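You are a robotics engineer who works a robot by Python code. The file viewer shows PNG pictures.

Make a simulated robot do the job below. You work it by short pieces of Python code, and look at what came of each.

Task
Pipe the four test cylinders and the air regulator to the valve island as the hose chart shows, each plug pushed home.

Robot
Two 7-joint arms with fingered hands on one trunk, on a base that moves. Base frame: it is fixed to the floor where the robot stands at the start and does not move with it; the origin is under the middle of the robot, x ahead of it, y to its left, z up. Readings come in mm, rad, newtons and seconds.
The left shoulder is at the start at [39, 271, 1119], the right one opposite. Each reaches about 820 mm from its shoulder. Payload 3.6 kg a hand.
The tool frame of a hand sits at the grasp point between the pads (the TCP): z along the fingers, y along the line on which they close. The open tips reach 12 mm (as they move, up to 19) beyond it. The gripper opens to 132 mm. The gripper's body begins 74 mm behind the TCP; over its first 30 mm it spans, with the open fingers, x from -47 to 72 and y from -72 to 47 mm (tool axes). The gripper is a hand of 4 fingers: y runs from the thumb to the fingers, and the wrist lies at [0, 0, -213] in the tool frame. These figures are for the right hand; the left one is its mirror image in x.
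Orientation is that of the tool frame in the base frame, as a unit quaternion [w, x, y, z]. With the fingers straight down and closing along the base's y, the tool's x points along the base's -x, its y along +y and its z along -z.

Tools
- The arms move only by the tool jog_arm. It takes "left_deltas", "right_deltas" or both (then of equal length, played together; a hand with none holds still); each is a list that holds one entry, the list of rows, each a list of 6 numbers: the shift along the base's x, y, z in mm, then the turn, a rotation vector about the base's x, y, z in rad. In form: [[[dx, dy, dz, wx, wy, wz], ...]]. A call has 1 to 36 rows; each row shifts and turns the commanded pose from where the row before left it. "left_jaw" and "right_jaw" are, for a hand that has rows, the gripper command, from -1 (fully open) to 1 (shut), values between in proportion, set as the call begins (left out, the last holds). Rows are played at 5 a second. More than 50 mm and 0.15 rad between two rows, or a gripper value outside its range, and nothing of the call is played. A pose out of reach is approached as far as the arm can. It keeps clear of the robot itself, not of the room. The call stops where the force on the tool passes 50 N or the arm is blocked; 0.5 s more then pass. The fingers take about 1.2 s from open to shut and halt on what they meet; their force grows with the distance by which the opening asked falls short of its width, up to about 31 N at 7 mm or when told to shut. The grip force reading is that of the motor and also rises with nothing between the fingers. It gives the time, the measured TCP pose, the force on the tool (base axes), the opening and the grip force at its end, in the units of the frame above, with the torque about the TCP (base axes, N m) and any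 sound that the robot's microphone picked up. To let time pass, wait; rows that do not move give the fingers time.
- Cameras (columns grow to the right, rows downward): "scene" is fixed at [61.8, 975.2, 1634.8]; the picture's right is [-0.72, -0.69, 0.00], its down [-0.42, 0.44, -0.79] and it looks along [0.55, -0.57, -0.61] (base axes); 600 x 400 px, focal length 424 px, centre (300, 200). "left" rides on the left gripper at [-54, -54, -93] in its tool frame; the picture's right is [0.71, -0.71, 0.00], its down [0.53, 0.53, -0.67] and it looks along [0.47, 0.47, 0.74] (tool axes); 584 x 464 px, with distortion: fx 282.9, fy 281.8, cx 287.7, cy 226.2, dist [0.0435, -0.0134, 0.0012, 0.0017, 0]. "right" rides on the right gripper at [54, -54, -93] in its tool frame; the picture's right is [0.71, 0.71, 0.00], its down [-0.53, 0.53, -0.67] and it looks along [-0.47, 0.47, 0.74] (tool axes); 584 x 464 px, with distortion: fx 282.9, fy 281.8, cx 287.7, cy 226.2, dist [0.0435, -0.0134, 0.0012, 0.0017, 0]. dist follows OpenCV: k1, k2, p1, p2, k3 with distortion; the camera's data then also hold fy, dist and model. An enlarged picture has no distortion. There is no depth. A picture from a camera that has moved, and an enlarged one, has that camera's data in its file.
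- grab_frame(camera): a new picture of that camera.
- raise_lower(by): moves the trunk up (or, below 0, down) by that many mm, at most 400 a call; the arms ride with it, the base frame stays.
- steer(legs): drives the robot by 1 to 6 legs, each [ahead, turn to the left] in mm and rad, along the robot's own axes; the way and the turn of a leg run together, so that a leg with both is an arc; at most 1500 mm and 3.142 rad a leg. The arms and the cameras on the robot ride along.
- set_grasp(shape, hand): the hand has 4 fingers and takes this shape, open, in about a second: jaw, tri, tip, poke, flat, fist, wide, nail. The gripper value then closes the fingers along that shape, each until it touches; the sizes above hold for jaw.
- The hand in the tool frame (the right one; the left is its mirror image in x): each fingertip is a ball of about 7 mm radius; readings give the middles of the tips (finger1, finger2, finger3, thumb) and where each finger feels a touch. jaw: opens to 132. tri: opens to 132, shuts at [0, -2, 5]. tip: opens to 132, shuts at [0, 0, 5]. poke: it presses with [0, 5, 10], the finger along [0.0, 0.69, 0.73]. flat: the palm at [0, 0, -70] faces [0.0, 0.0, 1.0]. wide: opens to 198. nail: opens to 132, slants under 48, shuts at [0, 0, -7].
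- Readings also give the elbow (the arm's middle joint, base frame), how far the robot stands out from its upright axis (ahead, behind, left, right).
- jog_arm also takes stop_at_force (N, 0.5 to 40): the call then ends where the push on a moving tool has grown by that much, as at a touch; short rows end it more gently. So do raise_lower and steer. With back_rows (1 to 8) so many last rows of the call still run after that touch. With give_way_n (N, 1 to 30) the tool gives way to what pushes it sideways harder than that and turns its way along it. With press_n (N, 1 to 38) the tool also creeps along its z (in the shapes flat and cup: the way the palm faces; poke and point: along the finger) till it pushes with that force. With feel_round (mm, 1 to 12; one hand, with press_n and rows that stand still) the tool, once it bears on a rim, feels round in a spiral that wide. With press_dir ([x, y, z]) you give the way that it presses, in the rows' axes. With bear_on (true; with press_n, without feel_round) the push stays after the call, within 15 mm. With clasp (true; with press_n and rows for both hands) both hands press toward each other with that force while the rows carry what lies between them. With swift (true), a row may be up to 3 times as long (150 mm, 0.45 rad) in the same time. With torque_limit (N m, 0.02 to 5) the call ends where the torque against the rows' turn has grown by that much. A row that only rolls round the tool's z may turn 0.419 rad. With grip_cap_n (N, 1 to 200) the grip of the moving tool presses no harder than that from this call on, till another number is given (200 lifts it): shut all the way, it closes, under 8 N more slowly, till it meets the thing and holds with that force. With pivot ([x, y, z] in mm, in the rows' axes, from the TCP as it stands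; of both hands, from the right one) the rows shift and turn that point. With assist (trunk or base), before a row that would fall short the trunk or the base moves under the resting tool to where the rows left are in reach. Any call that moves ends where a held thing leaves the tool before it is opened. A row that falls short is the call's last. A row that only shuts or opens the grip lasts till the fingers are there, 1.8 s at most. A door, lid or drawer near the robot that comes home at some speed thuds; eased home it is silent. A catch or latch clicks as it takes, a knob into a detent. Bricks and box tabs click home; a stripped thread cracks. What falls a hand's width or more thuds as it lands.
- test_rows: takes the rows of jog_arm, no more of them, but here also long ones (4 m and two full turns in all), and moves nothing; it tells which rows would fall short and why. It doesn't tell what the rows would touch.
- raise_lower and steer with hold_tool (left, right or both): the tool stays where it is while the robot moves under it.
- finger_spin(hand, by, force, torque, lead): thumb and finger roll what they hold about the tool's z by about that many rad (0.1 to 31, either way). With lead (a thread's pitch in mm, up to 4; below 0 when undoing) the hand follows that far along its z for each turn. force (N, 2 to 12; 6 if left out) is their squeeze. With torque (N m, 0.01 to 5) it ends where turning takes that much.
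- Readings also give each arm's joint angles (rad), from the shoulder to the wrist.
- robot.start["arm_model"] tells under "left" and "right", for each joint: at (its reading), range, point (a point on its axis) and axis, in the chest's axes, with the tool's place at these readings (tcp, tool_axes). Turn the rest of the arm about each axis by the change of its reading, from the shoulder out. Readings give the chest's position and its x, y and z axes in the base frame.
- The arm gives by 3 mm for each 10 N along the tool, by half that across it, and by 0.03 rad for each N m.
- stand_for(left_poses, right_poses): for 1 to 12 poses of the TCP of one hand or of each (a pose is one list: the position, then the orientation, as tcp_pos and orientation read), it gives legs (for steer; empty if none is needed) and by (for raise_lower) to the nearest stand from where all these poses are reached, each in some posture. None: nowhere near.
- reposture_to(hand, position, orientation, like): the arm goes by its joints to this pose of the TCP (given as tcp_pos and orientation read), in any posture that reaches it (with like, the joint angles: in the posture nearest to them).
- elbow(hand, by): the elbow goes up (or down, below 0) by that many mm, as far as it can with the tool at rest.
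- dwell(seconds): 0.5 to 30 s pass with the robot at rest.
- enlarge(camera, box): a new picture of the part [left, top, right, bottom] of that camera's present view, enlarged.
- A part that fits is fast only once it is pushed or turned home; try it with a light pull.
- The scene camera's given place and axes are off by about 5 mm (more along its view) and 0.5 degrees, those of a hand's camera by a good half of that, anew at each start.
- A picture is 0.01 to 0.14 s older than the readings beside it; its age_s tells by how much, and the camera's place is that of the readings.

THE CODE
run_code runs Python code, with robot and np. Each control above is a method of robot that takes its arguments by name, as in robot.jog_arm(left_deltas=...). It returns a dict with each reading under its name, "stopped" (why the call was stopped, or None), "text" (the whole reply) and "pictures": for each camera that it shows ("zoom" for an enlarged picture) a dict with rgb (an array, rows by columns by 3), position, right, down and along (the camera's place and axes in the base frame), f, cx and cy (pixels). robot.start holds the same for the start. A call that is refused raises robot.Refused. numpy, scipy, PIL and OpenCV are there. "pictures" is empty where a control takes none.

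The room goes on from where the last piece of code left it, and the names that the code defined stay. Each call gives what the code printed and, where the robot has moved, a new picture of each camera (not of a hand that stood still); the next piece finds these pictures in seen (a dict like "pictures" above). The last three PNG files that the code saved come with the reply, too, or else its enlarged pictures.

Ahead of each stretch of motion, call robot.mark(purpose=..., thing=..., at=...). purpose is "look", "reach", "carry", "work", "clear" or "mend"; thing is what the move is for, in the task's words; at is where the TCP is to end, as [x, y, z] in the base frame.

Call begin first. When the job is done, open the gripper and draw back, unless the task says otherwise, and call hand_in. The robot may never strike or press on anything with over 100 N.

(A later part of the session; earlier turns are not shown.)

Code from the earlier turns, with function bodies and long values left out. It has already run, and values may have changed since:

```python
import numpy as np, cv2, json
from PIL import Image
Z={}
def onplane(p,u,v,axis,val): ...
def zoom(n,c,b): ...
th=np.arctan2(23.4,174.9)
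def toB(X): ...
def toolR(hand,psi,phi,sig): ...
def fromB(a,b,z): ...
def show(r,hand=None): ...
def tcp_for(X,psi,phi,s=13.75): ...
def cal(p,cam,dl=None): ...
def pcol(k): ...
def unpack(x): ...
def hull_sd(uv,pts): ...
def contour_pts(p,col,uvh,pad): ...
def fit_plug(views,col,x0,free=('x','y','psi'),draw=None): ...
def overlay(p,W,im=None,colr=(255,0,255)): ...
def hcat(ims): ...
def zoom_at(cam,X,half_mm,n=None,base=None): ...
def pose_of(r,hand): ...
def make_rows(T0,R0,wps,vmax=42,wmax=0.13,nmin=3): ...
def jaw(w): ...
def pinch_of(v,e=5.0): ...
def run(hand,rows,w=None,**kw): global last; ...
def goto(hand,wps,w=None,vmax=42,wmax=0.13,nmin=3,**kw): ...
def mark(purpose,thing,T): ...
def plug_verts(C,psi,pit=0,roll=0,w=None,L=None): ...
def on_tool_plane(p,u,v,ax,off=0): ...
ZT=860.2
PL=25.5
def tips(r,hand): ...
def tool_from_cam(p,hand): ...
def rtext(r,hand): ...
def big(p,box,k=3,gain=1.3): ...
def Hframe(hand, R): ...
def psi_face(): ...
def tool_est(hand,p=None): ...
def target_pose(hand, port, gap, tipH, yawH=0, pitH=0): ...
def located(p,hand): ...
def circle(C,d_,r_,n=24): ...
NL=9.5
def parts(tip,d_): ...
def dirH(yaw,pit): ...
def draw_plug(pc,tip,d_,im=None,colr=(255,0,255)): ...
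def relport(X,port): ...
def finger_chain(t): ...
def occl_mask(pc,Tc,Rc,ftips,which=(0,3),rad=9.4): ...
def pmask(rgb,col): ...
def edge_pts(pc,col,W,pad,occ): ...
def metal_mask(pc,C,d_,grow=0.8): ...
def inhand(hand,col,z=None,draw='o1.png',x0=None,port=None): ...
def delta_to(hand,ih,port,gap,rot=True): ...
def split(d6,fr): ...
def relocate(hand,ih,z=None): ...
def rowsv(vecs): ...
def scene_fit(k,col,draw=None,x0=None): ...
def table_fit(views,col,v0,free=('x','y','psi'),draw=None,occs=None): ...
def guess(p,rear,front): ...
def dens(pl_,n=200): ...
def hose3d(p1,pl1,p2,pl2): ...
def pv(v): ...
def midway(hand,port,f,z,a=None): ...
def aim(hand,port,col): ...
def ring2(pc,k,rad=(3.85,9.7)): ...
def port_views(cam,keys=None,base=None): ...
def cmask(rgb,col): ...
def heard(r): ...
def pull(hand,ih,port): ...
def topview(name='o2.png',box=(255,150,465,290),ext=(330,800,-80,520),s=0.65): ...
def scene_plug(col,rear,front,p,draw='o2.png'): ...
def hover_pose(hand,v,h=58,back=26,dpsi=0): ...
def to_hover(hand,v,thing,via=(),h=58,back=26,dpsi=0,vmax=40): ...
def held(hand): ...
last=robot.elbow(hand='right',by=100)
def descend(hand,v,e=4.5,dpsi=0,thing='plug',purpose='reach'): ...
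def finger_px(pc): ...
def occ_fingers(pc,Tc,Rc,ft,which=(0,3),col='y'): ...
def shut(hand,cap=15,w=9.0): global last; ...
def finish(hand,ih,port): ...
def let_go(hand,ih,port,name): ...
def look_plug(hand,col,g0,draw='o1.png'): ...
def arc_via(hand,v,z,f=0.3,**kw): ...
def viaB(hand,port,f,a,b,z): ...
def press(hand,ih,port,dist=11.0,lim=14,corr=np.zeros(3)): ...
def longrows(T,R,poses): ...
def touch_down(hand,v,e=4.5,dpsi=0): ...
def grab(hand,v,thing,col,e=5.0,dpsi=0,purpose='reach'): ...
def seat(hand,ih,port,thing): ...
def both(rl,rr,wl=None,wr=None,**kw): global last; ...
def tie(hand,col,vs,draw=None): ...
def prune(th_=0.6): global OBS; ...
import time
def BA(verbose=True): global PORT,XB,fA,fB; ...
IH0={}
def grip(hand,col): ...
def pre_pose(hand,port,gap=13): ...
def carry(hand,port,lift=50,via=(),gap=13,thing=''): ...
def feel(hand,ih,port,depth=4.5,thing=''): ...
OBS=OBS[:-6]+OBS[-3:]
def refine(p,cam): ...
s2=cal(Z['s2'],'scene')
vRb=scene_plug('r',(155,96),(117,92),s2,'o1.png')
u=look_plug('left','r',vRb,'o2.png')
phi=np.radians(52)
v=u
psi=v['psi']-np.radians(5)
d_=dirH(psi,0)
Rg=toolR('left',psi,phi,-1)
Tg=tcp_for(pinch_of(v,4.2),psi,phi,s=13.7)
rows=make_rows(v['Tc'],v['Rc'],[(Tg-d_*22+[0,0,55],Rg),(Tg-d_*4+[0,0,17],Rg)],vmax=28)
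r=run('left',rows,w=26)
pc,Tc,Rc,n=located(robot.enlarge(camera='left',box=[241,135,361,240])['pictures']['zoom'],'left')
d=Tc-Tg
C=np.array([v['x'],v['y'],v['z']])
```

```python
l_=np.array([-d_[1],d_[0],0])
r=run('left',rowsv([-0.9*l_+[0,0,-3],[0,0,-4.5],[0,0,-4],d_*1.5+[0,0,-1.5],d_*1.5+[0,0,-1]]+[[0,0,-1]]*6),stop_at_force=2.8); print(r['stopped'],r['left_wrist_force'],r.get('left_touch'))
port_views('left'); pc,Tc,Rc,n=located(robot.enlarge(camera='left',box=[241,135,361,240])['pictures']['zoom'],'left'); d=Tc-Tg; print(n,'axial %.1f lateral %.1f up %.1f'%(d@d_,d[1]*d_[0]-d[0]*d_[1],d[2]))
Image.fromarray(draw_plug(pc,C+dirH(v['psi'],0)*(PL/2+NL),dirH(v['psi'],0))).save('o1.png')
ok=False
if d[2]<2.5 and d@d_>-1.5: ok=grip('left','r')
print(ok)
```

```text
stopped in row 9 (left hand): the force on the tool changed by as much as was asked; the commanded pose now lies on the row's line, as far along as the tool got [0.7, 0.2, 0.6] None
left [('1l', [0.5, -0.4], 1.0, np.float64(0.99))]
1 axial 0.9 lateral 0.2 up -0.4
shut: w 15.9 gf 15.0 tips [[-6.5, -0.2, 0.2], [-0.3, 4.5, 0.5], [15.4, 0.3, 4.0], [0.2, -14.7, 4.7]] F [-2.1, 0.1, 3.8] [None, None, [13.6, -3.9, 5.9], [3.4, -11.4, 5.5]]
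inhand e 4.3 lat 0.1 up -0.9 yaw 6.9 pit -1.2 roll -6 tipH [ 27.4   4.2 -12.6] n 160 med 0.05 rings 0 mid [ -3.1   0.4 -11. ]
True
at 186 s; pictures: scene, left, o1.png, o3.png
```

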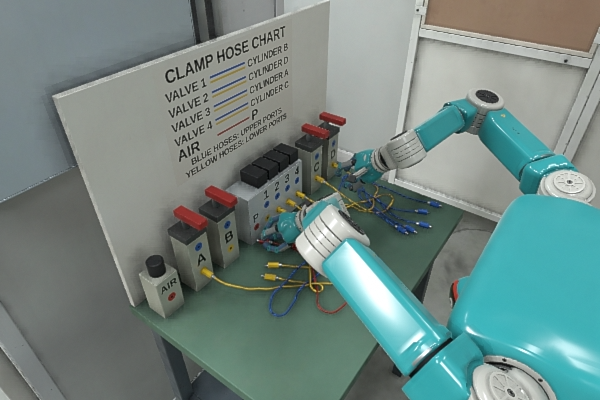

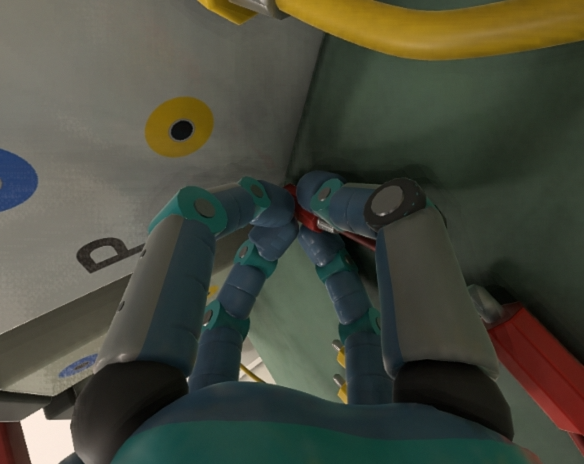

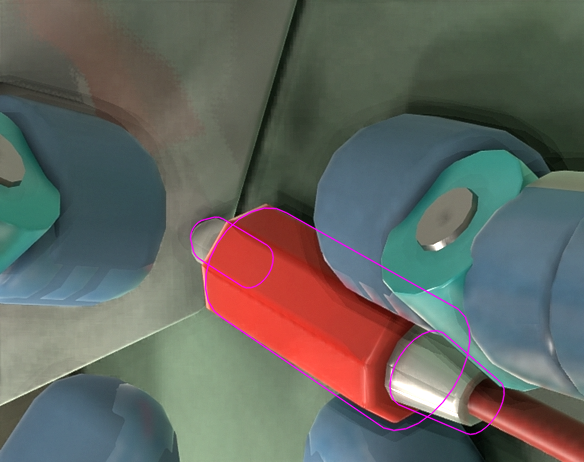

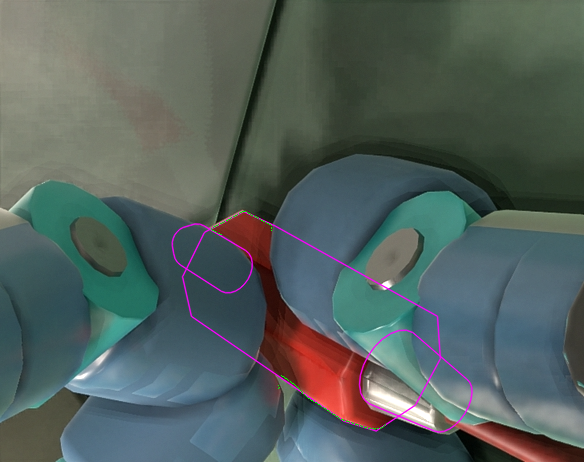

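```python
T,R=pose_of(last,'left')
via=[(T-14*fA+[0,0,22],R),viaB('left','AIR',0.4,-75,170,945),viaB('left','AIR',0.9,-62,320,952)]
r=carry('left','AIR',lift=0,via=via,thing='red plug to the air regulator')
if r and held('left'): ih=aim('left','AIR','r')
```

```text
carried: None [] gf 15.4 tips [[15.9, 0.5, 4.2], [0.4, -13.5, 4.7]] F [0.4, 0.1, 0.1] q [1.855, 1.19, -2.077, 1.88, -2.588, 0.609, -0.639] elbow [266.7, 861.7, 1204.2] []
left [('AIR', [-0.0, -1.0], 0.5, np.float64(1.0))]
inhand e 3.5 lat 0.0 up -1.6 yaw 6.6 pit 0.6 roll -7 tipH [ 28.4   4.8 -12.2] n 154 med 0.05 rings 0 mid [ -2.9   1.2 -10.9]
tip rel port [-11.2   2.1  -2. ]
at 190 s; pictures: scene, left, o1.png
```

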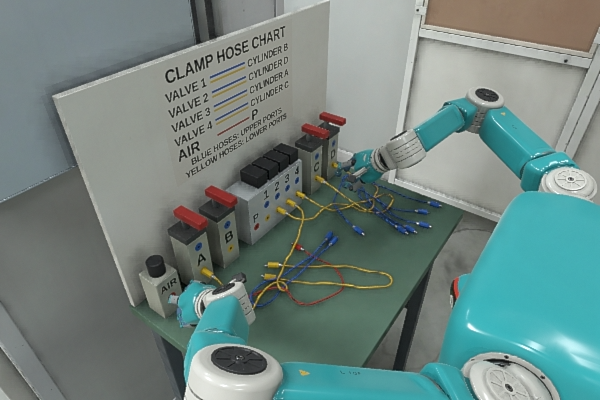

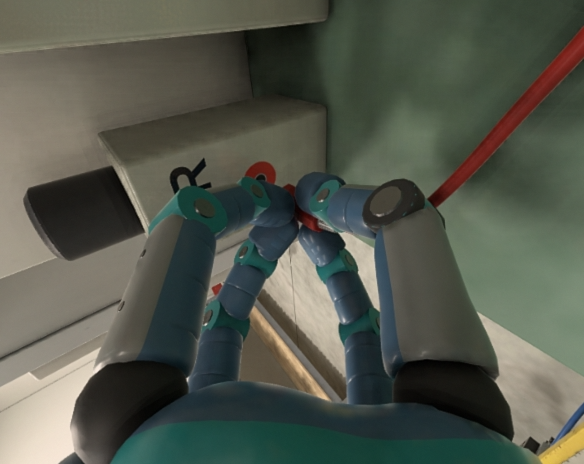

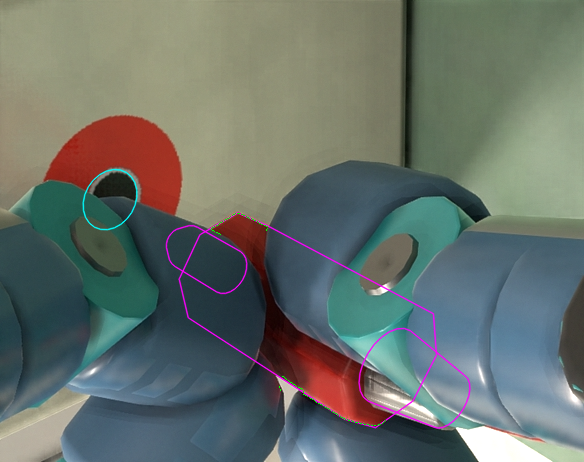

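```python
print(OBS[-1][1]['position'],robot.grab_frame(camera='left')['pictures']['left']['position'])
OBS.pop(); port_views('left'); ih=inhand('left','r',port='AIR',draw='o2.png'); print(relport(ih['tip'],'AIR'))
if ih['med']<0.12: ih,ok=seat('left',ih,'AIR','push the red plug into the air regulator'); print(ok)
Image.fromarray(big(zoom('s2','scene',[225,205,405,325]),(0,0,600,400),2,1.1)).save('o3.png')
```

```text
[569.4 648.7 976. ] [568.7 649.4 976.6]
left [('AIR', [0.6, 0.2], 0.5, np.float64(1.0))]
inhand e 3.5 lat 0.0 up -1.6 yaw 6.6 pit 0.5 roll -7 tipH [ 28.4   4.8 -12.3] n 154 med 0.05 rings 1 mid [ -2.9   1.2 -10.9]
[-11.3   2.3  -1.9]
corr [ 8.5 -1.1  1.9] [0. 0. 0.] angle 1.4
feel: None F [-1.0, 0.7, -1.3] []
left []
tip rel port [ 3.3 -1.1  0.4]
press: None F [-11.1   0.1   1.7] ['heard: snap'] gf 15.0 [[17.4, -0.3, 4.6], [0.5, -12.0, 3.2]]
left []
tip rel port [12.3 -1.7 -0.5]
left []
pull: F [ 2.9  1.6 -0.8] along 3.1 [] tip rel port [ 9.4 -2.2  1. ] room 19.1
True
at 196 s; pictures: scene, left, o2.png, o1.png, o3.png
```

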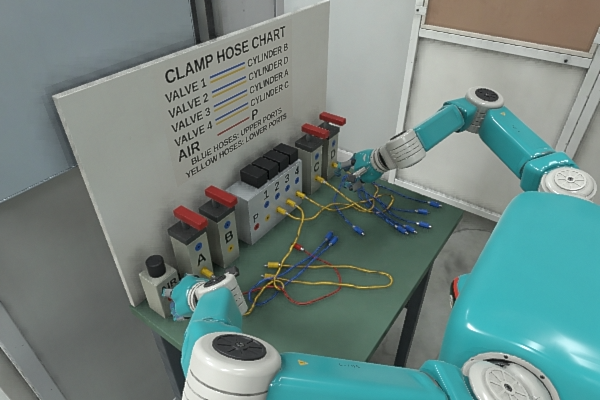

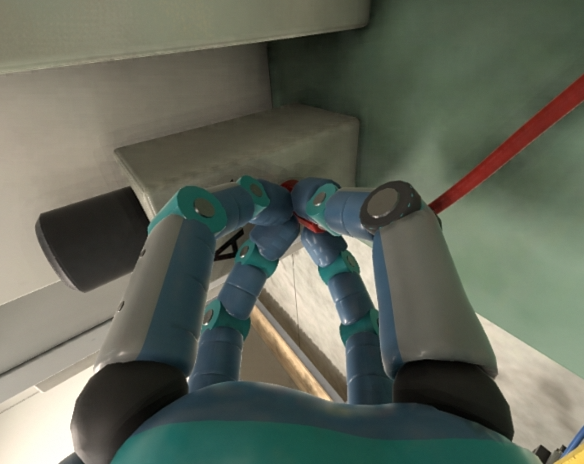

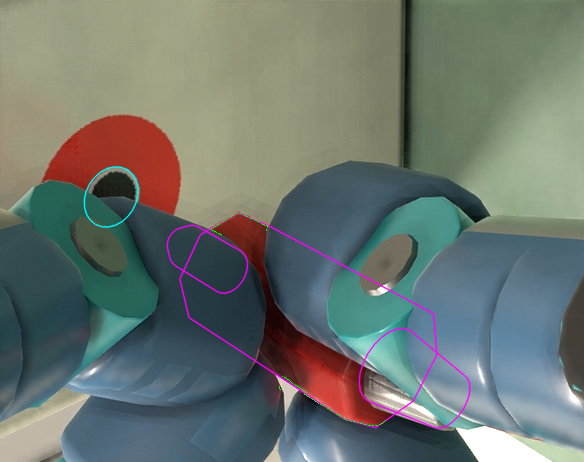

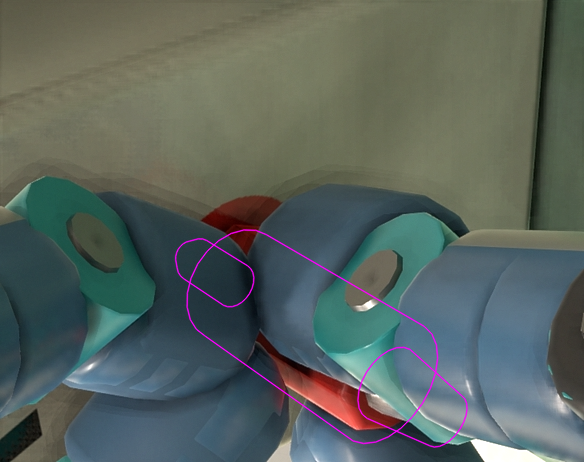

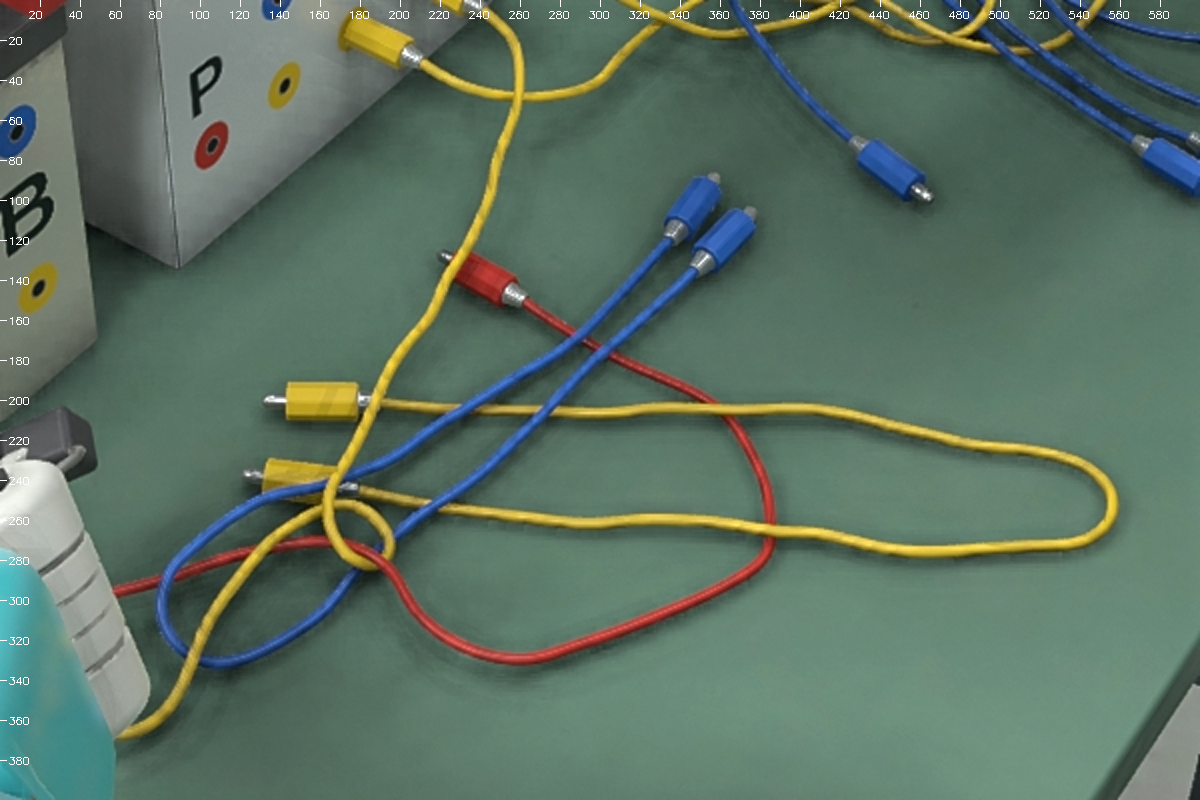

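```python
let_go('left',ih,'AIR','Rb'); phi=np.radians(47)
vRa=scene_plug('r',(254,144),(228,131),cal(Z['s2'],'scene'),None)
v=dict(vRa,psi=np.radians(10))
r=to_hover('left',v,'other plug of the red hose',via=[arc_via('left',v,1000,f=0.2,h=130,back=45)],h=130,back=45,vmax=40)
port_views('left')
Image.fromarray(big(zoom('s2','scene',[195,200,345,310]),(0,0,600,400),2,1.1)).save('o1.png')
Image.fromarray(big(zoom('l2','left',[270,0,584,250]),(0,0,584,460),2,1.1)).save('o2.png')
```

```text
let go: None [0.4, 0.0, 0.0] [] 29.3
scene {'z': 867.6, 'pit': 0.0, 'roll': 22.68, 'x': 626.33, 'y': 403.83, 'psi': 5.39, 'med': 0.13, 'n': 80.0} B [-100.3   50.8    7.6]
stopped: None t 199.7
left tcp [580.8, 396.8, 1010.8] B [-146.4   49.9  150.8] F [-0.9, -0.2, -0.3] w 29.3 gf 0.0 q [2.248, 0.419, -1.801, 1.735, -1.861, 1.192, -0.426] elb [342.3, 615.8, 1284.9]
   tips [[-20.2, 0.0, 4.8], [-0.3, 20.5, 5.8], [20.8, -0.6, 5.1], [0.0, -20.7, 5.3]] []
left [('Bl', [-0.8, 0.7], 1.0, np.float64(0.99)), ('Bu', [-0.8, 0.3], 1.0, np.float64(0.98)), ('P', [-0.2, 0.7], 1.0, np.float64(0.99)), ('1l', [-0.0, 0.7], 1.0, np.float64(0.99)), ('1u', [-0.0, 0.5], 1.0, np.float64(0.99)), ('2u', [0.4, 0.5], 1.0, np.float64(0.99))]
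at 200 s; pictures: scene, left, o1.png, o2.png
```

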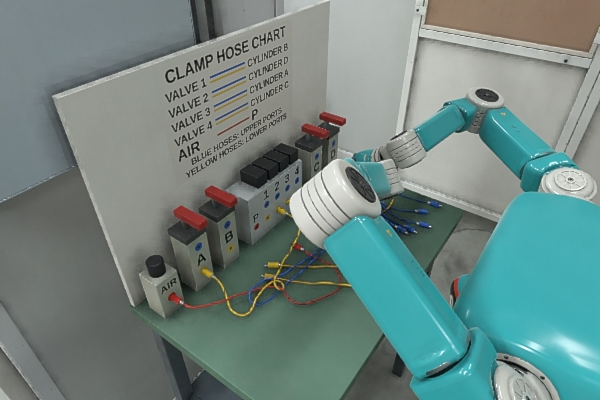

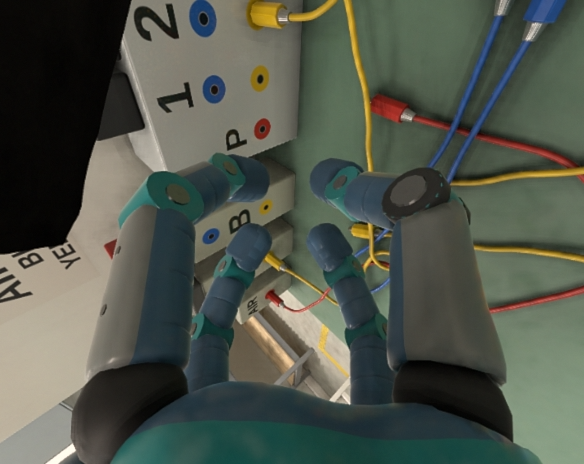

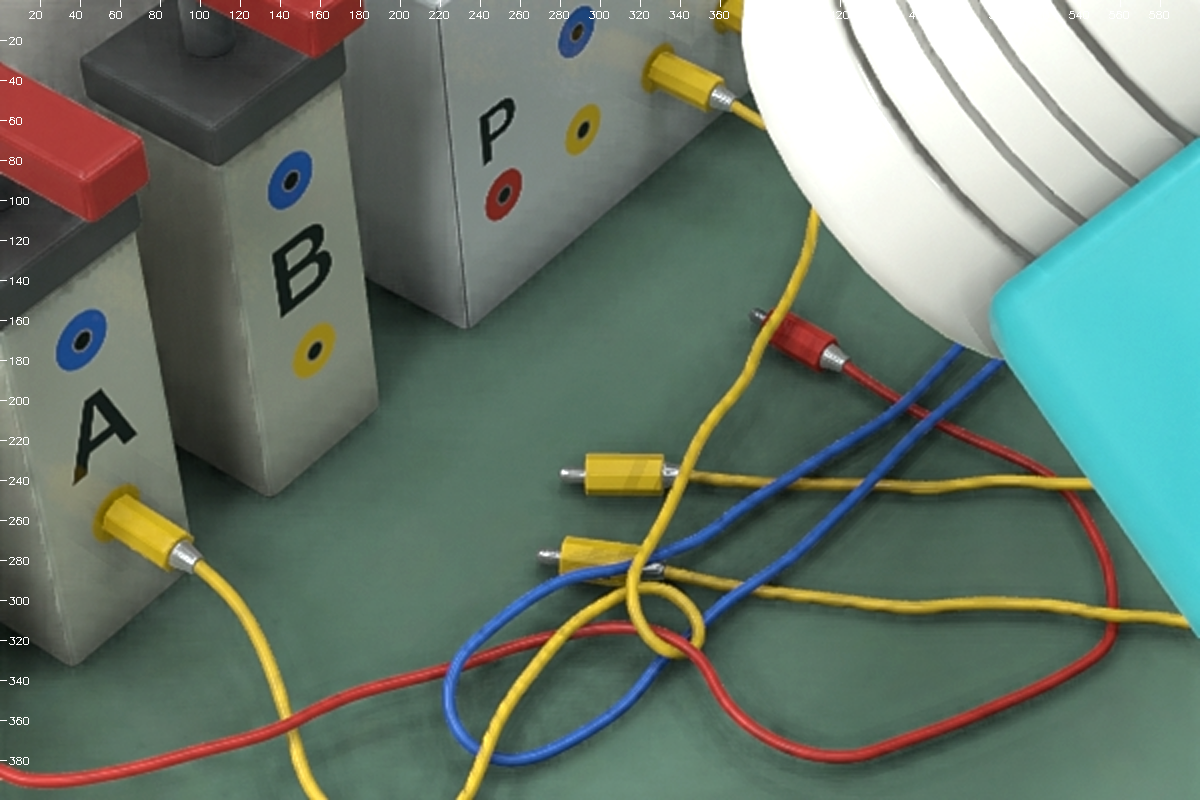

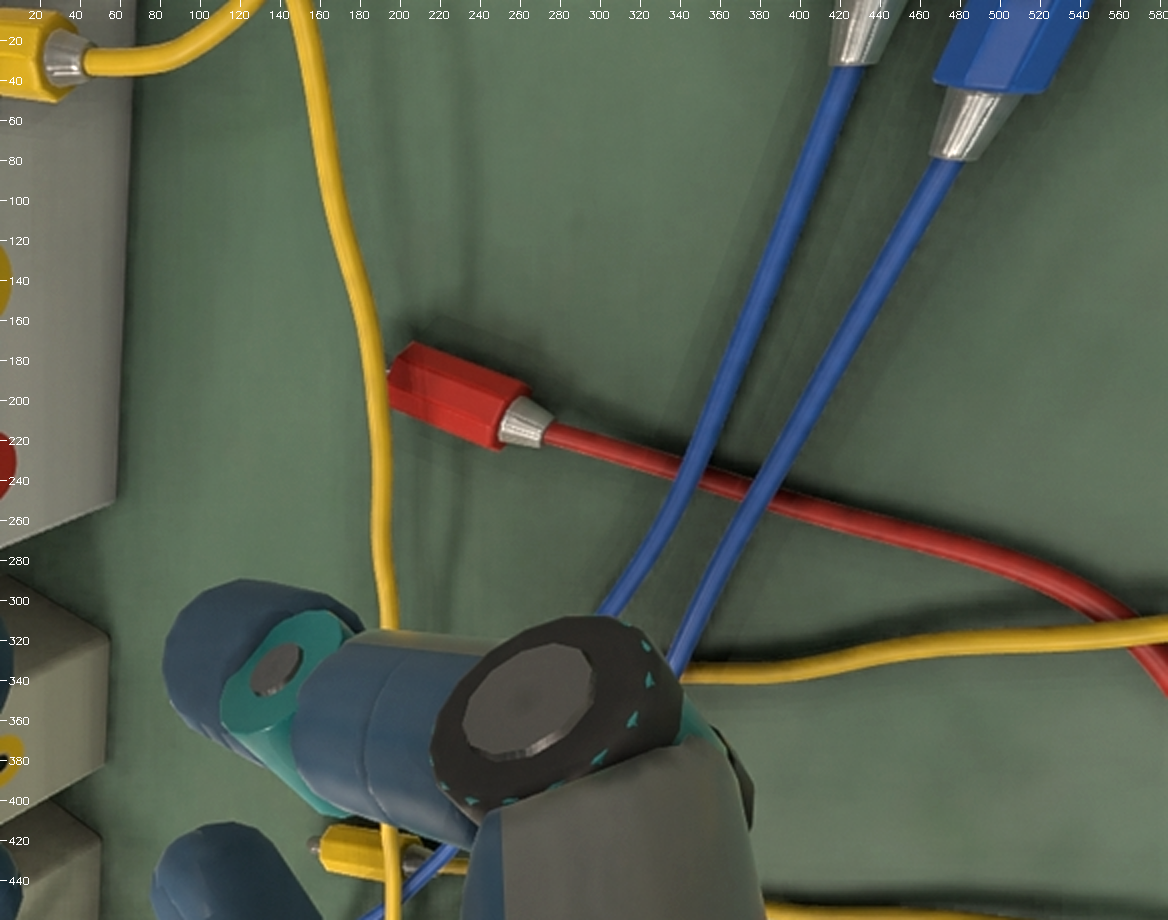

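```python
pl=located(Z['l2'],'left')[0]; s2=cal(Z['s2'],'scene')
Y1s=[(409,85),(406,110),(400,135),(388,158),(372,190),(354,213),(341,238),(330,264),(318,285),(316,303),(323,320),(338,328)]
H1=hose3d(pl,[(150,5),(158,60),(172,120),(186,180),(191,240),(194,300),(195,420),(196,455)],s2,Y1s)
print('blue')
for pts,ps in (([(420,60),(385,150),(345,230),(305,303)],[(478,174),(455,200),(420,220),(380,245),(350,267),(320,280),(280,290)]),([(465,95),(420,170),(380,245),(340,330)],[(497,183),(465,210),(435,245),(400,275),(360,303),(340,322)])): hose3d(pl,pts,s2,ps)
u=look_plug('left','r',vRa,'o1.png')
for h_ in ('left','right'): print(h_,toB(robot.grab_frame(camera=h_)['pictures'][h_]['position']))
```

```text
[-63.3  -9.6  27.2] 1.3
[-73.7   4.6  31.8] 0.0
[-84.1  21.4  32.1] 0.2
[-93.7  40.2  30. ] 0.1
[-99.   63.2  25.8] 0.1
[-107.7   86.6   27.1] 0.1
[-122.5  149.    23.4] 0.1
[-128.9  168.9   24. ] 0.1
blue
[-148.8   21.3    4.6] 1.9
[-146.6   49.3    2.6] 0.0
[-146.1   76.4   11.2] 0.0
[-161.2   24.1    5.3] 0.0
[-161.    48.     8.5] 0.1
[-159.9   85.9    2. ] 0.0
{'z': 867.6, 'pit': 0.0, 'roll': -16.92, 'x': 626.19, 'y': 403.29, 'psi': 5.59, 'med': 0.04, 'n': 398.0} B [-100.5   50.3    7.6]
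left [-210.8  -28.9  213.2]
right [-186.1  -44.8  204.8]
at 200 s; pictures: o1.png
```

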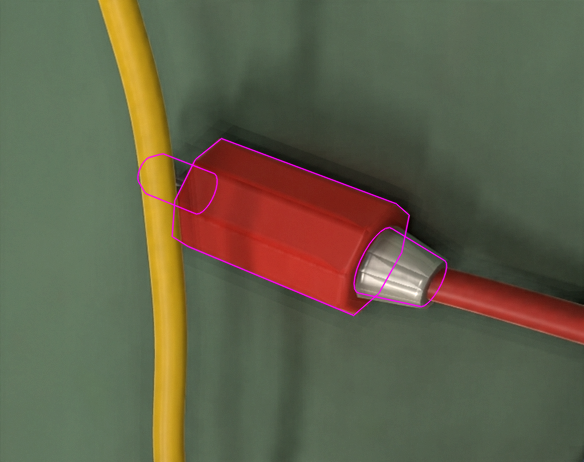

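```python
T,R=pose_of(last,'right'); rr=make_rows(T,R,[(T-135*fB+[0,0,10],R)],vmax=30)
Xs=fromB(-109.5,95,0); ph2=np.radians(10); ps2=th+np.radians(15)
Rg=toolR('left',ps2,ph2,-1); Tg=Xs+dirH(ps2,0)*1.5; Tg[2]=ZT+17.5
rl=[[0.]*6]*3+make_rows(*pose_of(last,'left'),[(Tg+[0,0,45],Rg),(Tg,Rg)],vmax=25)
mark('mend','draw the valve 3 hose back from over the loose plugs',Tg)
r=both(rl,rr,wl=32); show(last); print(tips(last,'left'))
```

```text
[]
stopped: None t 202.5
left tcp [613.7, 447.7, 877.0] B [-107.    95.9   17. ] F [-0.2, 0.4, 1.1] w 31.9 gf 0.1 q [1.838, 0.354, -1.716, 1.155, -1.356, 1.236, -0.972] elb [390.8, 641.2, 1162.9]
   tips [[-21.9, -0.1, 5.2], [-0.3, 22.4, 4.6], [21.3, 0.2, 4.0], [0.0, -22.7, 5.0]] [('left_touch', [None, None, None, [4.3, -23.4, 13.3]])]
right tcp [640.1, 88.4, 1012.2] B [-128.5 -263.7  152.2] F [0.8, 0.3, 0.1] w 27.1 gf 0.1 q [1.422, 1.497, -1.182, 2.19, 1.0, -1.237, 2.103] elb [343.3, -165.6, 1164.6]
   tips [[20.8, -0.7, 5.3], [-0.2, 19.7, 5.2], [-21.0, 0.4, 6.5], [-0.4, -20.2, 6.1]] []
[[634.5 439.6 874.5]
 [622.9 468.5 875.2]
 [594.9 456.3 870.5]
 [606.1 427.1 869.4]]
at 203 s; pictures: scene, right, left
```

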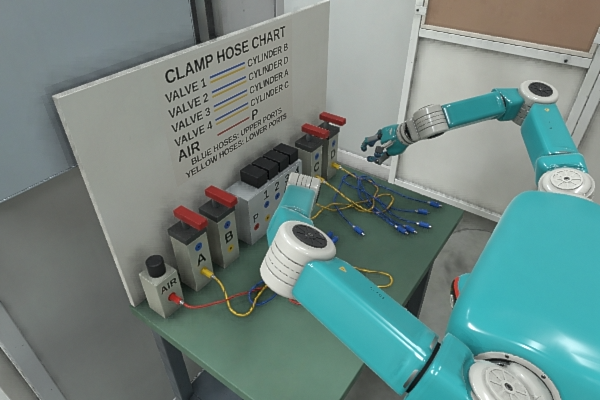

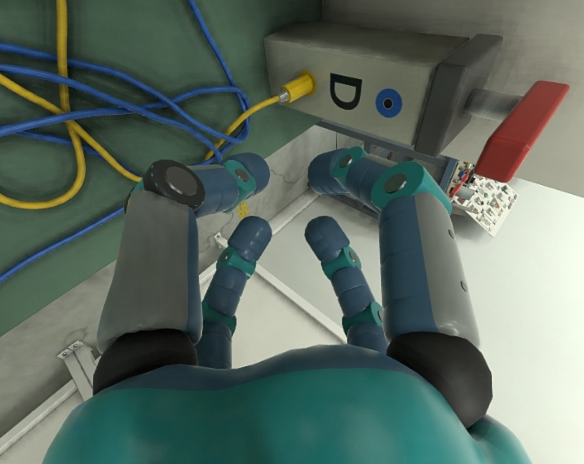

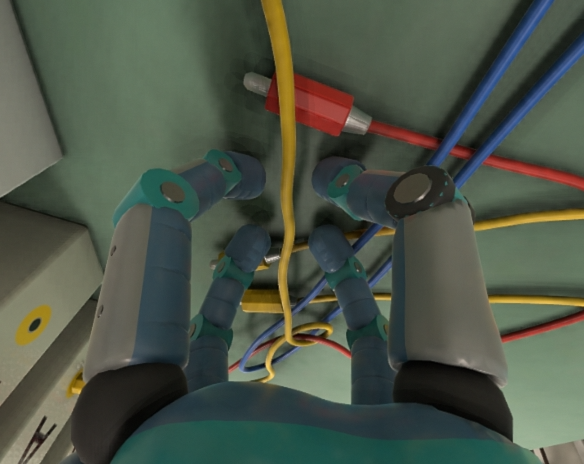

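```python
T,R=pose_of(last,'left'); X1=fromB(-218,112,0); X1[2]=ZT+32
r=run('left',rowsv([[0,0,0]]),w=3,grip_cap_n=3); print(r['left_fingertips'],r['left_finger_force'])
r=goto('left',[(T+[0,0,18],R),(X1+[0,0,4],R)],vmax=6,stop_at_force=4); show(r,'left')
```

```text
[[-9.1, 0.0, 5.9], [-0.5, 8.5, 5.4], [8.7, -0.1, 6.4], [0.1, -9.7, 6.4]] 0.0
stopped: stopped in row 21 (left hand): the force on the tool changed by as much as was asked; the commanded pose now lies on the row's line, as far along as the tool got t 209.5
left tcp [526.8, 448.1, 894.1] B [-193.1  107.9   34.1] F [1.5, -0.4, 0.1] w 2.8 gf 0.0 q [1.963, 0.527, -1.74, 1.634, -1.37, 1.185, -0.667] elb [376.4, 680.3, 1209.7]
   tips [[-7.7, -0.1, 5.3], [-0.5, 8.5, 5.4], [8.7, -0.1, 6.4], [0.1, -9.7, 6.4]] []
at 210 s; pictures: scene, left
```

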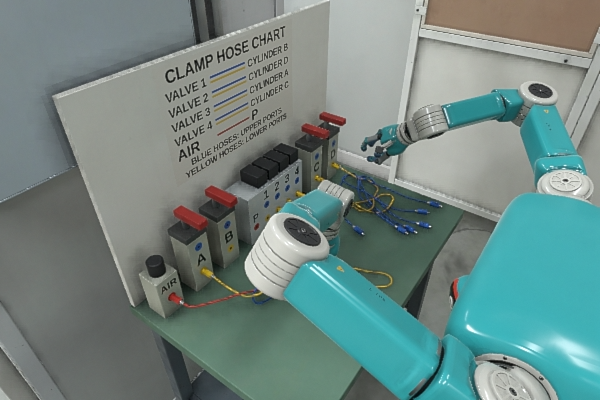

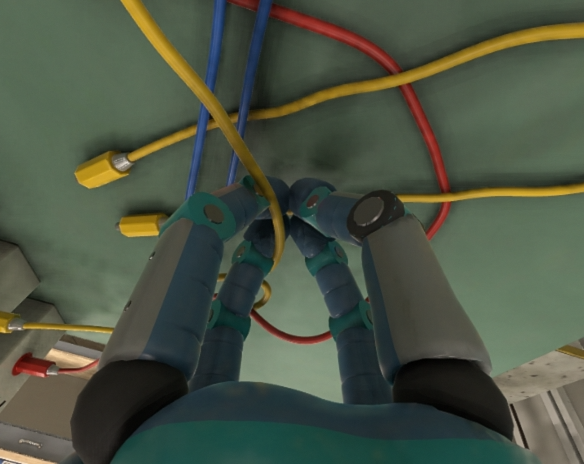

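```python
r=run('left',rowsv([[0,0,-4]+fA*1,[0,0,-5]+fA*1,[0,0,-3]]))
r=run('left',rowsv([[0,0,0]]),w=29,grip_cap_n=15); show(r,'left')
T,R=pose_of(last,'left')
r=to_hover('left',u,'other plug of the red hose',via=[(T+[0,0,45]+fA*5,R)],h=62,back=30,vmax=25)
port_views('left'); v=look_plug('left','r',u)
Image.fromarray(big(zoom('s2','scene',[195,200,345,310]),(0,0,600,400),2,1.1)).save('o2.png')
```

```text
stopped: None t 211.7
left tcp [528.8, 449.6, 882.9] B [-190.9  109.1   22.9] F [1.9, 0.5, -0.5] w 33.0 gf 0.0 q [1.944, 0.518, -1.752, 1.628, -1.391, 1.169, -0.663] elb [377.8, 679.3, 1202.9]
   tips [[-27.1, -0.3, 4.7], [-0.1, 28.7, 4.7], [21.5, -0.7, 6.1], [-0.7, -22.3, 6.2]] []
stopped: None t 214.3
left tcp [593.8, 399.7, 943.5] B [-133.1   51.    83.5] F [-0.3, -0.1, -0.6] w 27.8 gf 0.1 q [2.143, 0.377, -1.883, 1.744, -2.023, 1.098, -0.365] elb [363.6, 619.2, 1250.2]
   tips [[-20.5, 0.0, 6.0], [-0.6, 21.6, 6.1], [21.5, -0.7, 6.1], [-0.7, -22.3, 6.2]] []
left [('1l', [0.2, 1.2], 1.0, np.float64(0.99)), ('1u', [0.1, 1.0], 1.0, np.float64(0.99)), ('2u', [0.4, 0.9], 1.0, np.float64(0.99))]
{'z': 867.6, 'pit': 0.0, 'roll': -14.11, 'x': 627.04, 'y': 402.92, 'psi': 12.05, 'med': 0.06, 'n': 382.0} B [-99.7  49.8   7.6]
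at 214 s; pictures: scene, left, o1.png, o2.png
```

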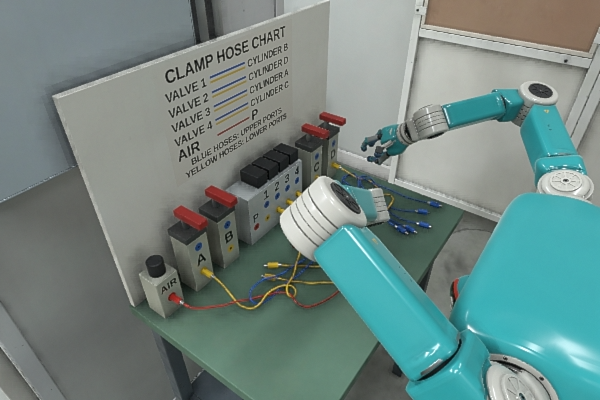

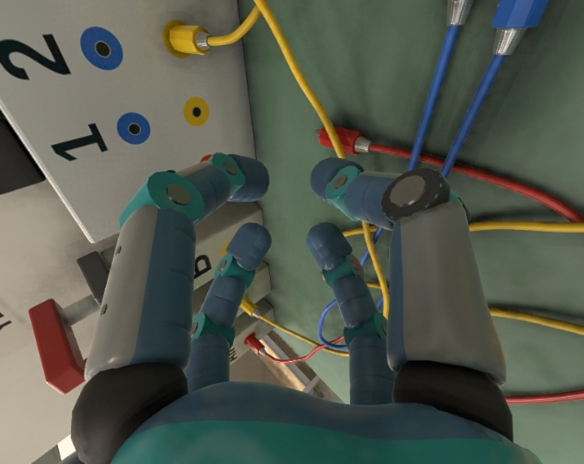

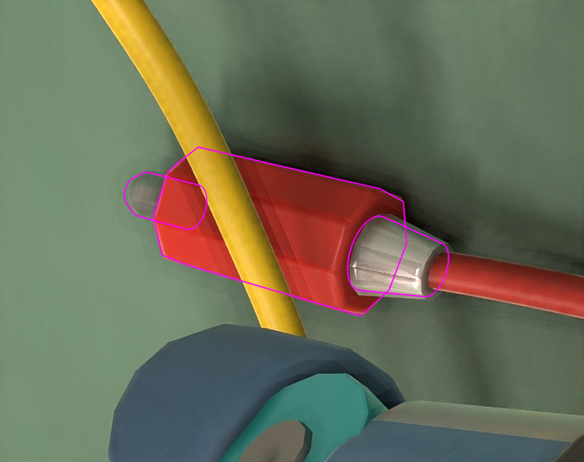

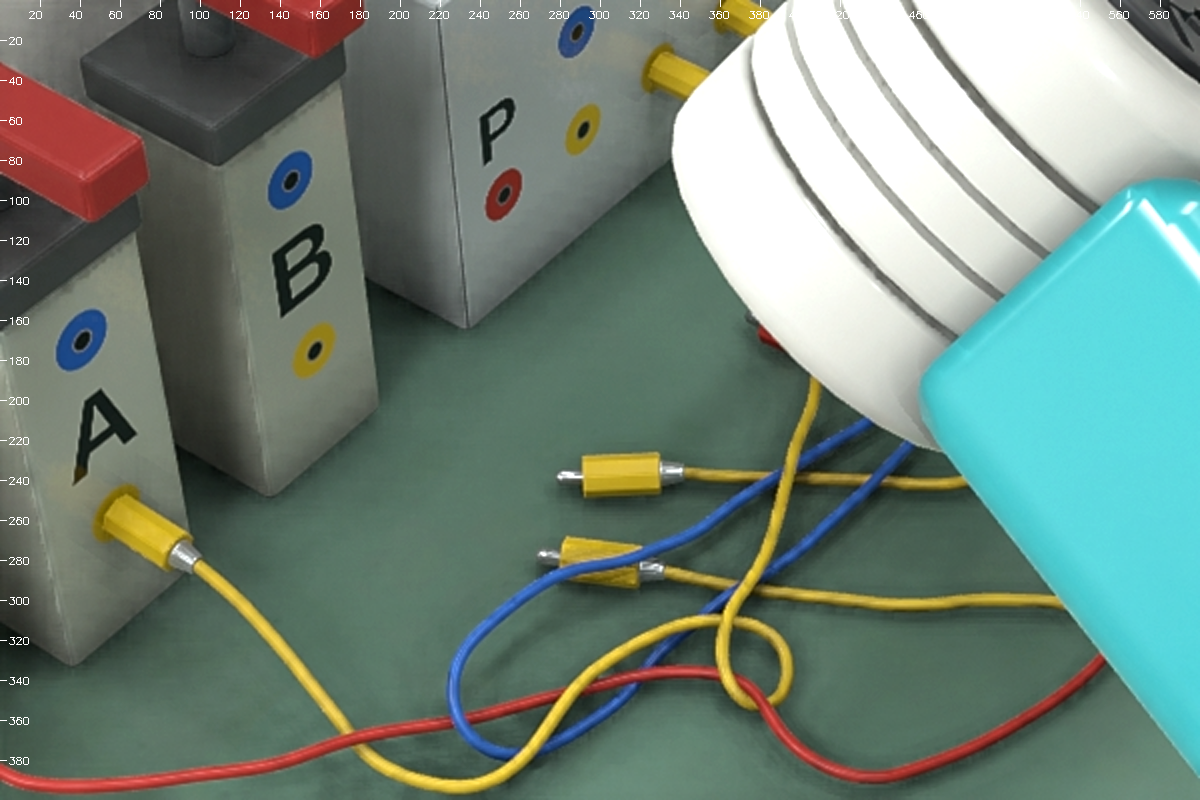

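```python
g=robot.grab_frame(camera='left')['pictures']['left']; pl=located(g,'left')[0]; s2=cal(Z['s2'],'scene')
H=hose3d(pl,[(367,230),(371,250),(380,272),(386,295)],s2,[(408,190),(402,210),(394,240),(385,272),(372,296),(362,318),(361,340)])
Rg=toolR('left',v['psi'],phi,-1); Tg=tcp_for(pinch_of(v,5),v['psi'],phi); zt=Rg[:,2]; wt=np.array([-np.sin(v['psi']),np.cos(v['psi']),0]); ut=np.cross(zt,wt)
for zz in (25,30,35):
    print(zz,[np.round([(X-Tg)@ut,(X-Tg)@wt,(X-Tg)@zt]).tolist() for X in [onplane(pl,*q_,2,ZT+zz) for q_ in ((280,40),(300,80),(318,108),(330,130),(341,156),(367,230))]])
```

```text
[-135.    95.7   18.8] 0.1
[-141.1  108.4   20.1] 0.1
[-149.4  125.4   17.2] 0.1
[-156.9  145.2   15.3] 0.0
25 [[25.0, -53.0, 20.0], [15.0, -35.0, 10.0], [6.0, -22.0, 1.0], [0.0, -12.0, -6.0], [-5.0, 1.0, -12.0], [-20.0, 43.0, -27.0]]
30 [[24.0, -54.0, 13.0], [15.0, -36.0, 3.0], [7.0, -24.0, -6.0], [1.0, -14.0, -12.0], [-4.0, -2.0, -18.0], [-18.0, 38.0, -33.0]]
35 [[24.0, -54.0, 5.0], [15.0, -38.0, -4.0], [7.0, -26.0, -13.0], [2.0, -16.0, -19.0], [-3.0, -4.0, -24.0], [-17.0, 34.0, -39.0]]
at 214 s; pictures: none, as the robot has not moved
```

```python
mark('reach','other plug of the red hose',Tg)
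rows=make_rows(v['Tc'],v['Rc'],[(Tg-42*zt-3*ut,Rg),(Tg-10*zt-1*ut,Rg)],vmax=16)
r=run('left',rows,w=30); show(r,'left'); port_views('left')
z=robot.enlarge(camera='left',box=[221,115,381,270])['pictures']['zoom']; pc,Tc,Rc,n=located(z,'left'); d=Tc-Tg; print(n,'u %.1f lateral %.1f z %.1f'%(d@ut,d@wt,d@zt))
C=np.array([v['x'],v['y'],v['z']]); Image.fromarray(draw_plug(pc,C+dirH(v['psi'],0)*(PL/2+NL),dirH(v['psi'],0))).save('o1.png')
```

```text
stopped: None t 215.8
left tcp [617.6, 402.0, 886.3] B [-109.2   50.1   26.3] F [0.7, 0.4, -1.4] w 28.3 gf 0.0 q [2.025, 0.248, -1.934, 1.559, -2.054, 1.119, -0.305] elb [381.2, 591.3, 1197.5]
   tips [[-21.5, 0.0, 5.9], [-0.6, 21.6, 6.1], [22.4, -0.4, 6.4], [-0.7, -22.3, 6.2]] []
left [('Bu', [1.4, 0.6], 0.7, np.float64(0.98)), ('1l', [0.7, 0.3], 1.0, np.float64(1.0)), ('1u', [0.8, 0.4], 0.9, np.float64(1.0))]
3 u -1.2 lateral 1.0 z -8.5
at 216 s; pictures: scene, left, o1.png
```

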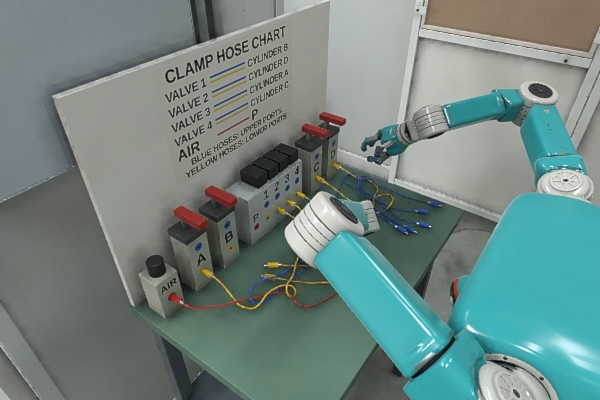

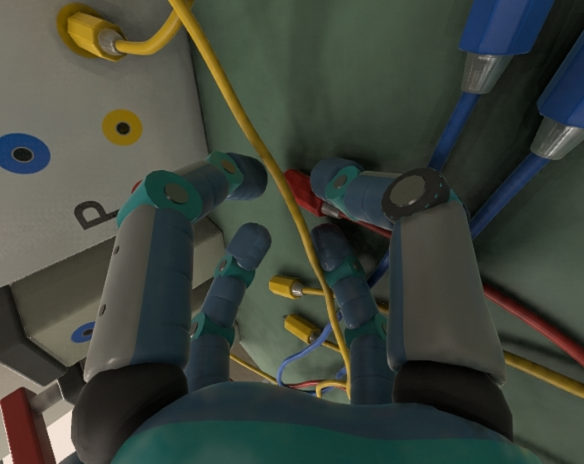

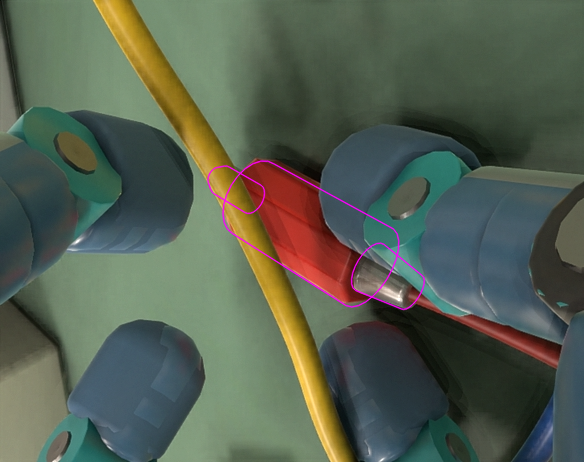

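```python
dd=Tg-Tc; h=-dd[2]
r=run('left',rowsv([[dd[0]*0.5,dd[1]*0.5,-h*0.2],[dd[0]*0.5,dd[1]*0.5,-h*0.2]]+[[0,0,-1]]*8),stop_at_force=2.8); print(r['stopped'],r['left_wrist_force'],r.get('left_touch'))
port_views('left'); z=robot.enlarge(camera='left',box=[221,115,381,270])['pictures']['zoom']; pc,Tc,Rc,n=located(z,'left'); d=Tc-Tg; d_=dirH(v['psi'],0); print(n,'axial %.1f lateral %.1f up %.1f'%(d@d_,d@wt,d[2]))
Image.fromarray(draw_plug(pc,C+dirH(v['psi'],0)*(PL/2+NL),dirH(v['psi'],0))).save('o1.png')
```

```text
stopped in row 9 (left hand): the force on the tool changed by as much as was asked; the commanded pose now lies on the row's line, as far along as the tool got [-0.5, 0.1, 0.9] [None, None, None, [3.7, -23.1, 11.1]]
left [('Bu', [-1.1, -0.2], 0.6, np.float64(0.98)), ('1l', [-0.6, 0.1], 1.0, np.float64(1.0)), ('1u', [-0.6, -0.1], 0.8, np.float64(0.99))]
3 axial -0.9 lateral -0.8 up 0.4
at 218 s; pictures: scene, left, o1.png
```

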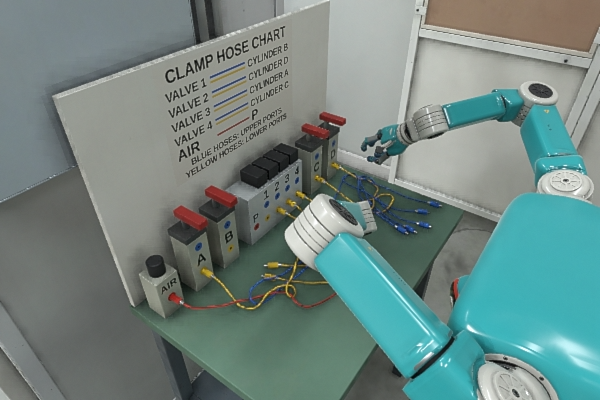

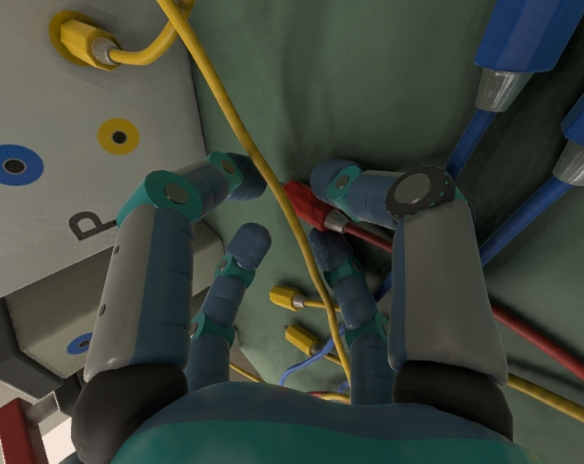

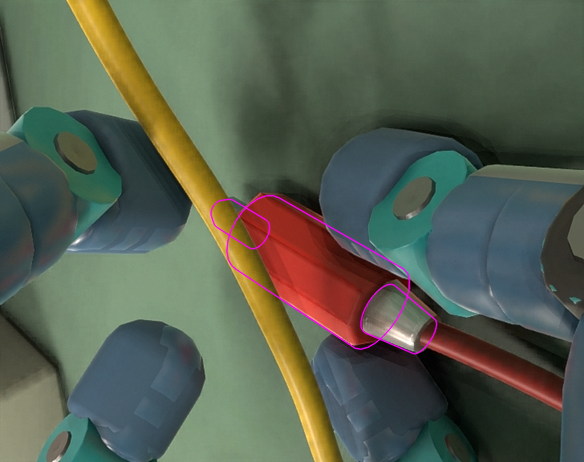

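```python
ok=grip('left','r'); print(ok,last.get('left_touch'))
```

```text
shut: w 15.2 gf 14.7 tips [[-6.6, -0.9, 0.2], [0.1, 5.0, 0.4], [15.4, -0.3, 6.1], [-0.1, -13.5, 4.7]] F [0.4, 1.6, 2.6] [None, None, [13.1, -3.0, 5.4], [1.8, -11.5, 4.7]]
inhand e 3.4 lat -0.1 up -0.1 yaw -0.0 pit -0.4 roll -17 tipH [ 28.5   0.5 -11.6] n 173 med 0.06 rings 0 mid [ -3.1   0.5 -11.2]
True [None, None, [13.1, -3.0, 5.4], [1.8, -11.5, 4.7]]
at 220 s; pictures: scene, left, o3.png
```

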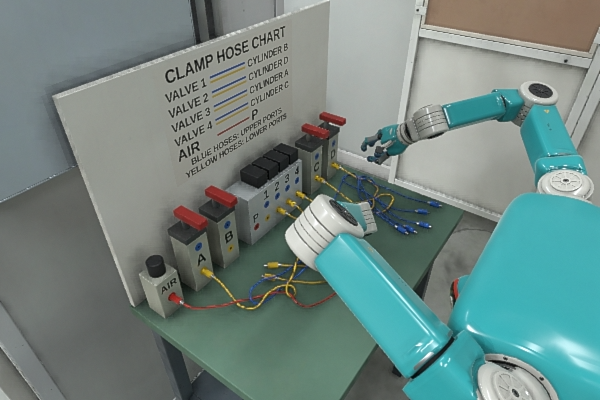

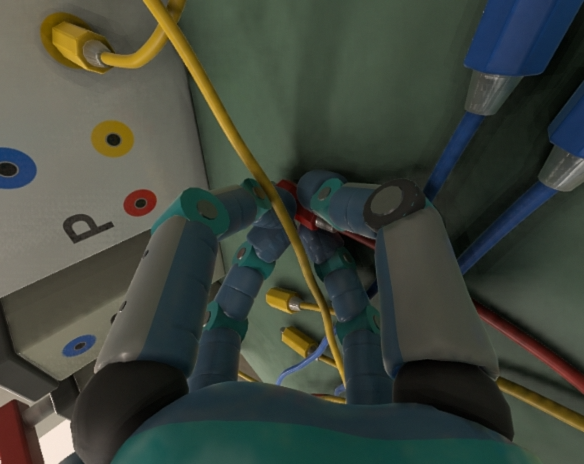

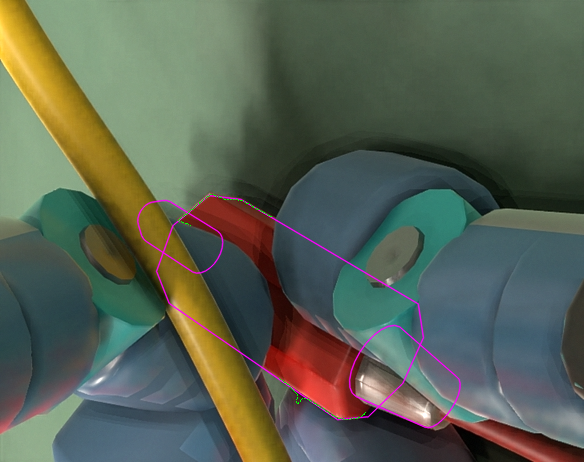

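```python
def aim(hand,port,col):
    p0=robot.grab_frame(camera=hand)['pictures'][hand]['position']
    for i in range(6):
        time.sleep(0.15); p1=robot.grab_frame(camera=hand)['pictures'][hand]['position']
        if np.allclose(p0,p1,atol=0.06,rtol=0): break
        p0=p1
    port_views(hand)
    ih=inhand(hand,col,port=port,x0=IH0[hand]['x']); print('tip rel port',relport(ih['tip'],port)); return ih
r=carry('left','P',lift=35,thing='red plug to port P')
if r and held('left'): ih=aim('left','P','r')
```

```text
carried: None [] gf 14.9 tips [[15.4, -0.3, 6.1], [-0.1, -13.5, 4.7]] F [0.1, -0.9, -1.7] q [2.002, 0.393, -1.943, 1.456, -2.042, 0.956, -0.553] elbow [382.4, 635.9, 1204.9] []
left [('Bl', [-0.8, -0.3], 0.5, np.float64(1.01)), ('P', [-0.6, -0.2], 0.7, np.float64(1.0)), ('1l', [-0.5, -0.2], 1.0, np.float64(0.99)), ('1u', [-0.5, -0.4], 1.0, np.float64(0.99))]
inhand e 3.6 lat -0.1 up -1.0 yaw 0.2 pit 2.6 roll -12 tipH [ 28.3   0.6 -10.8] n 120 med 0.04 rings 4 mid [ -3.1   0.5 -11.2]
tip rel port [-12.2   1.6  -0.3]
at 221 s; pictures: scene, left, o1.png
```

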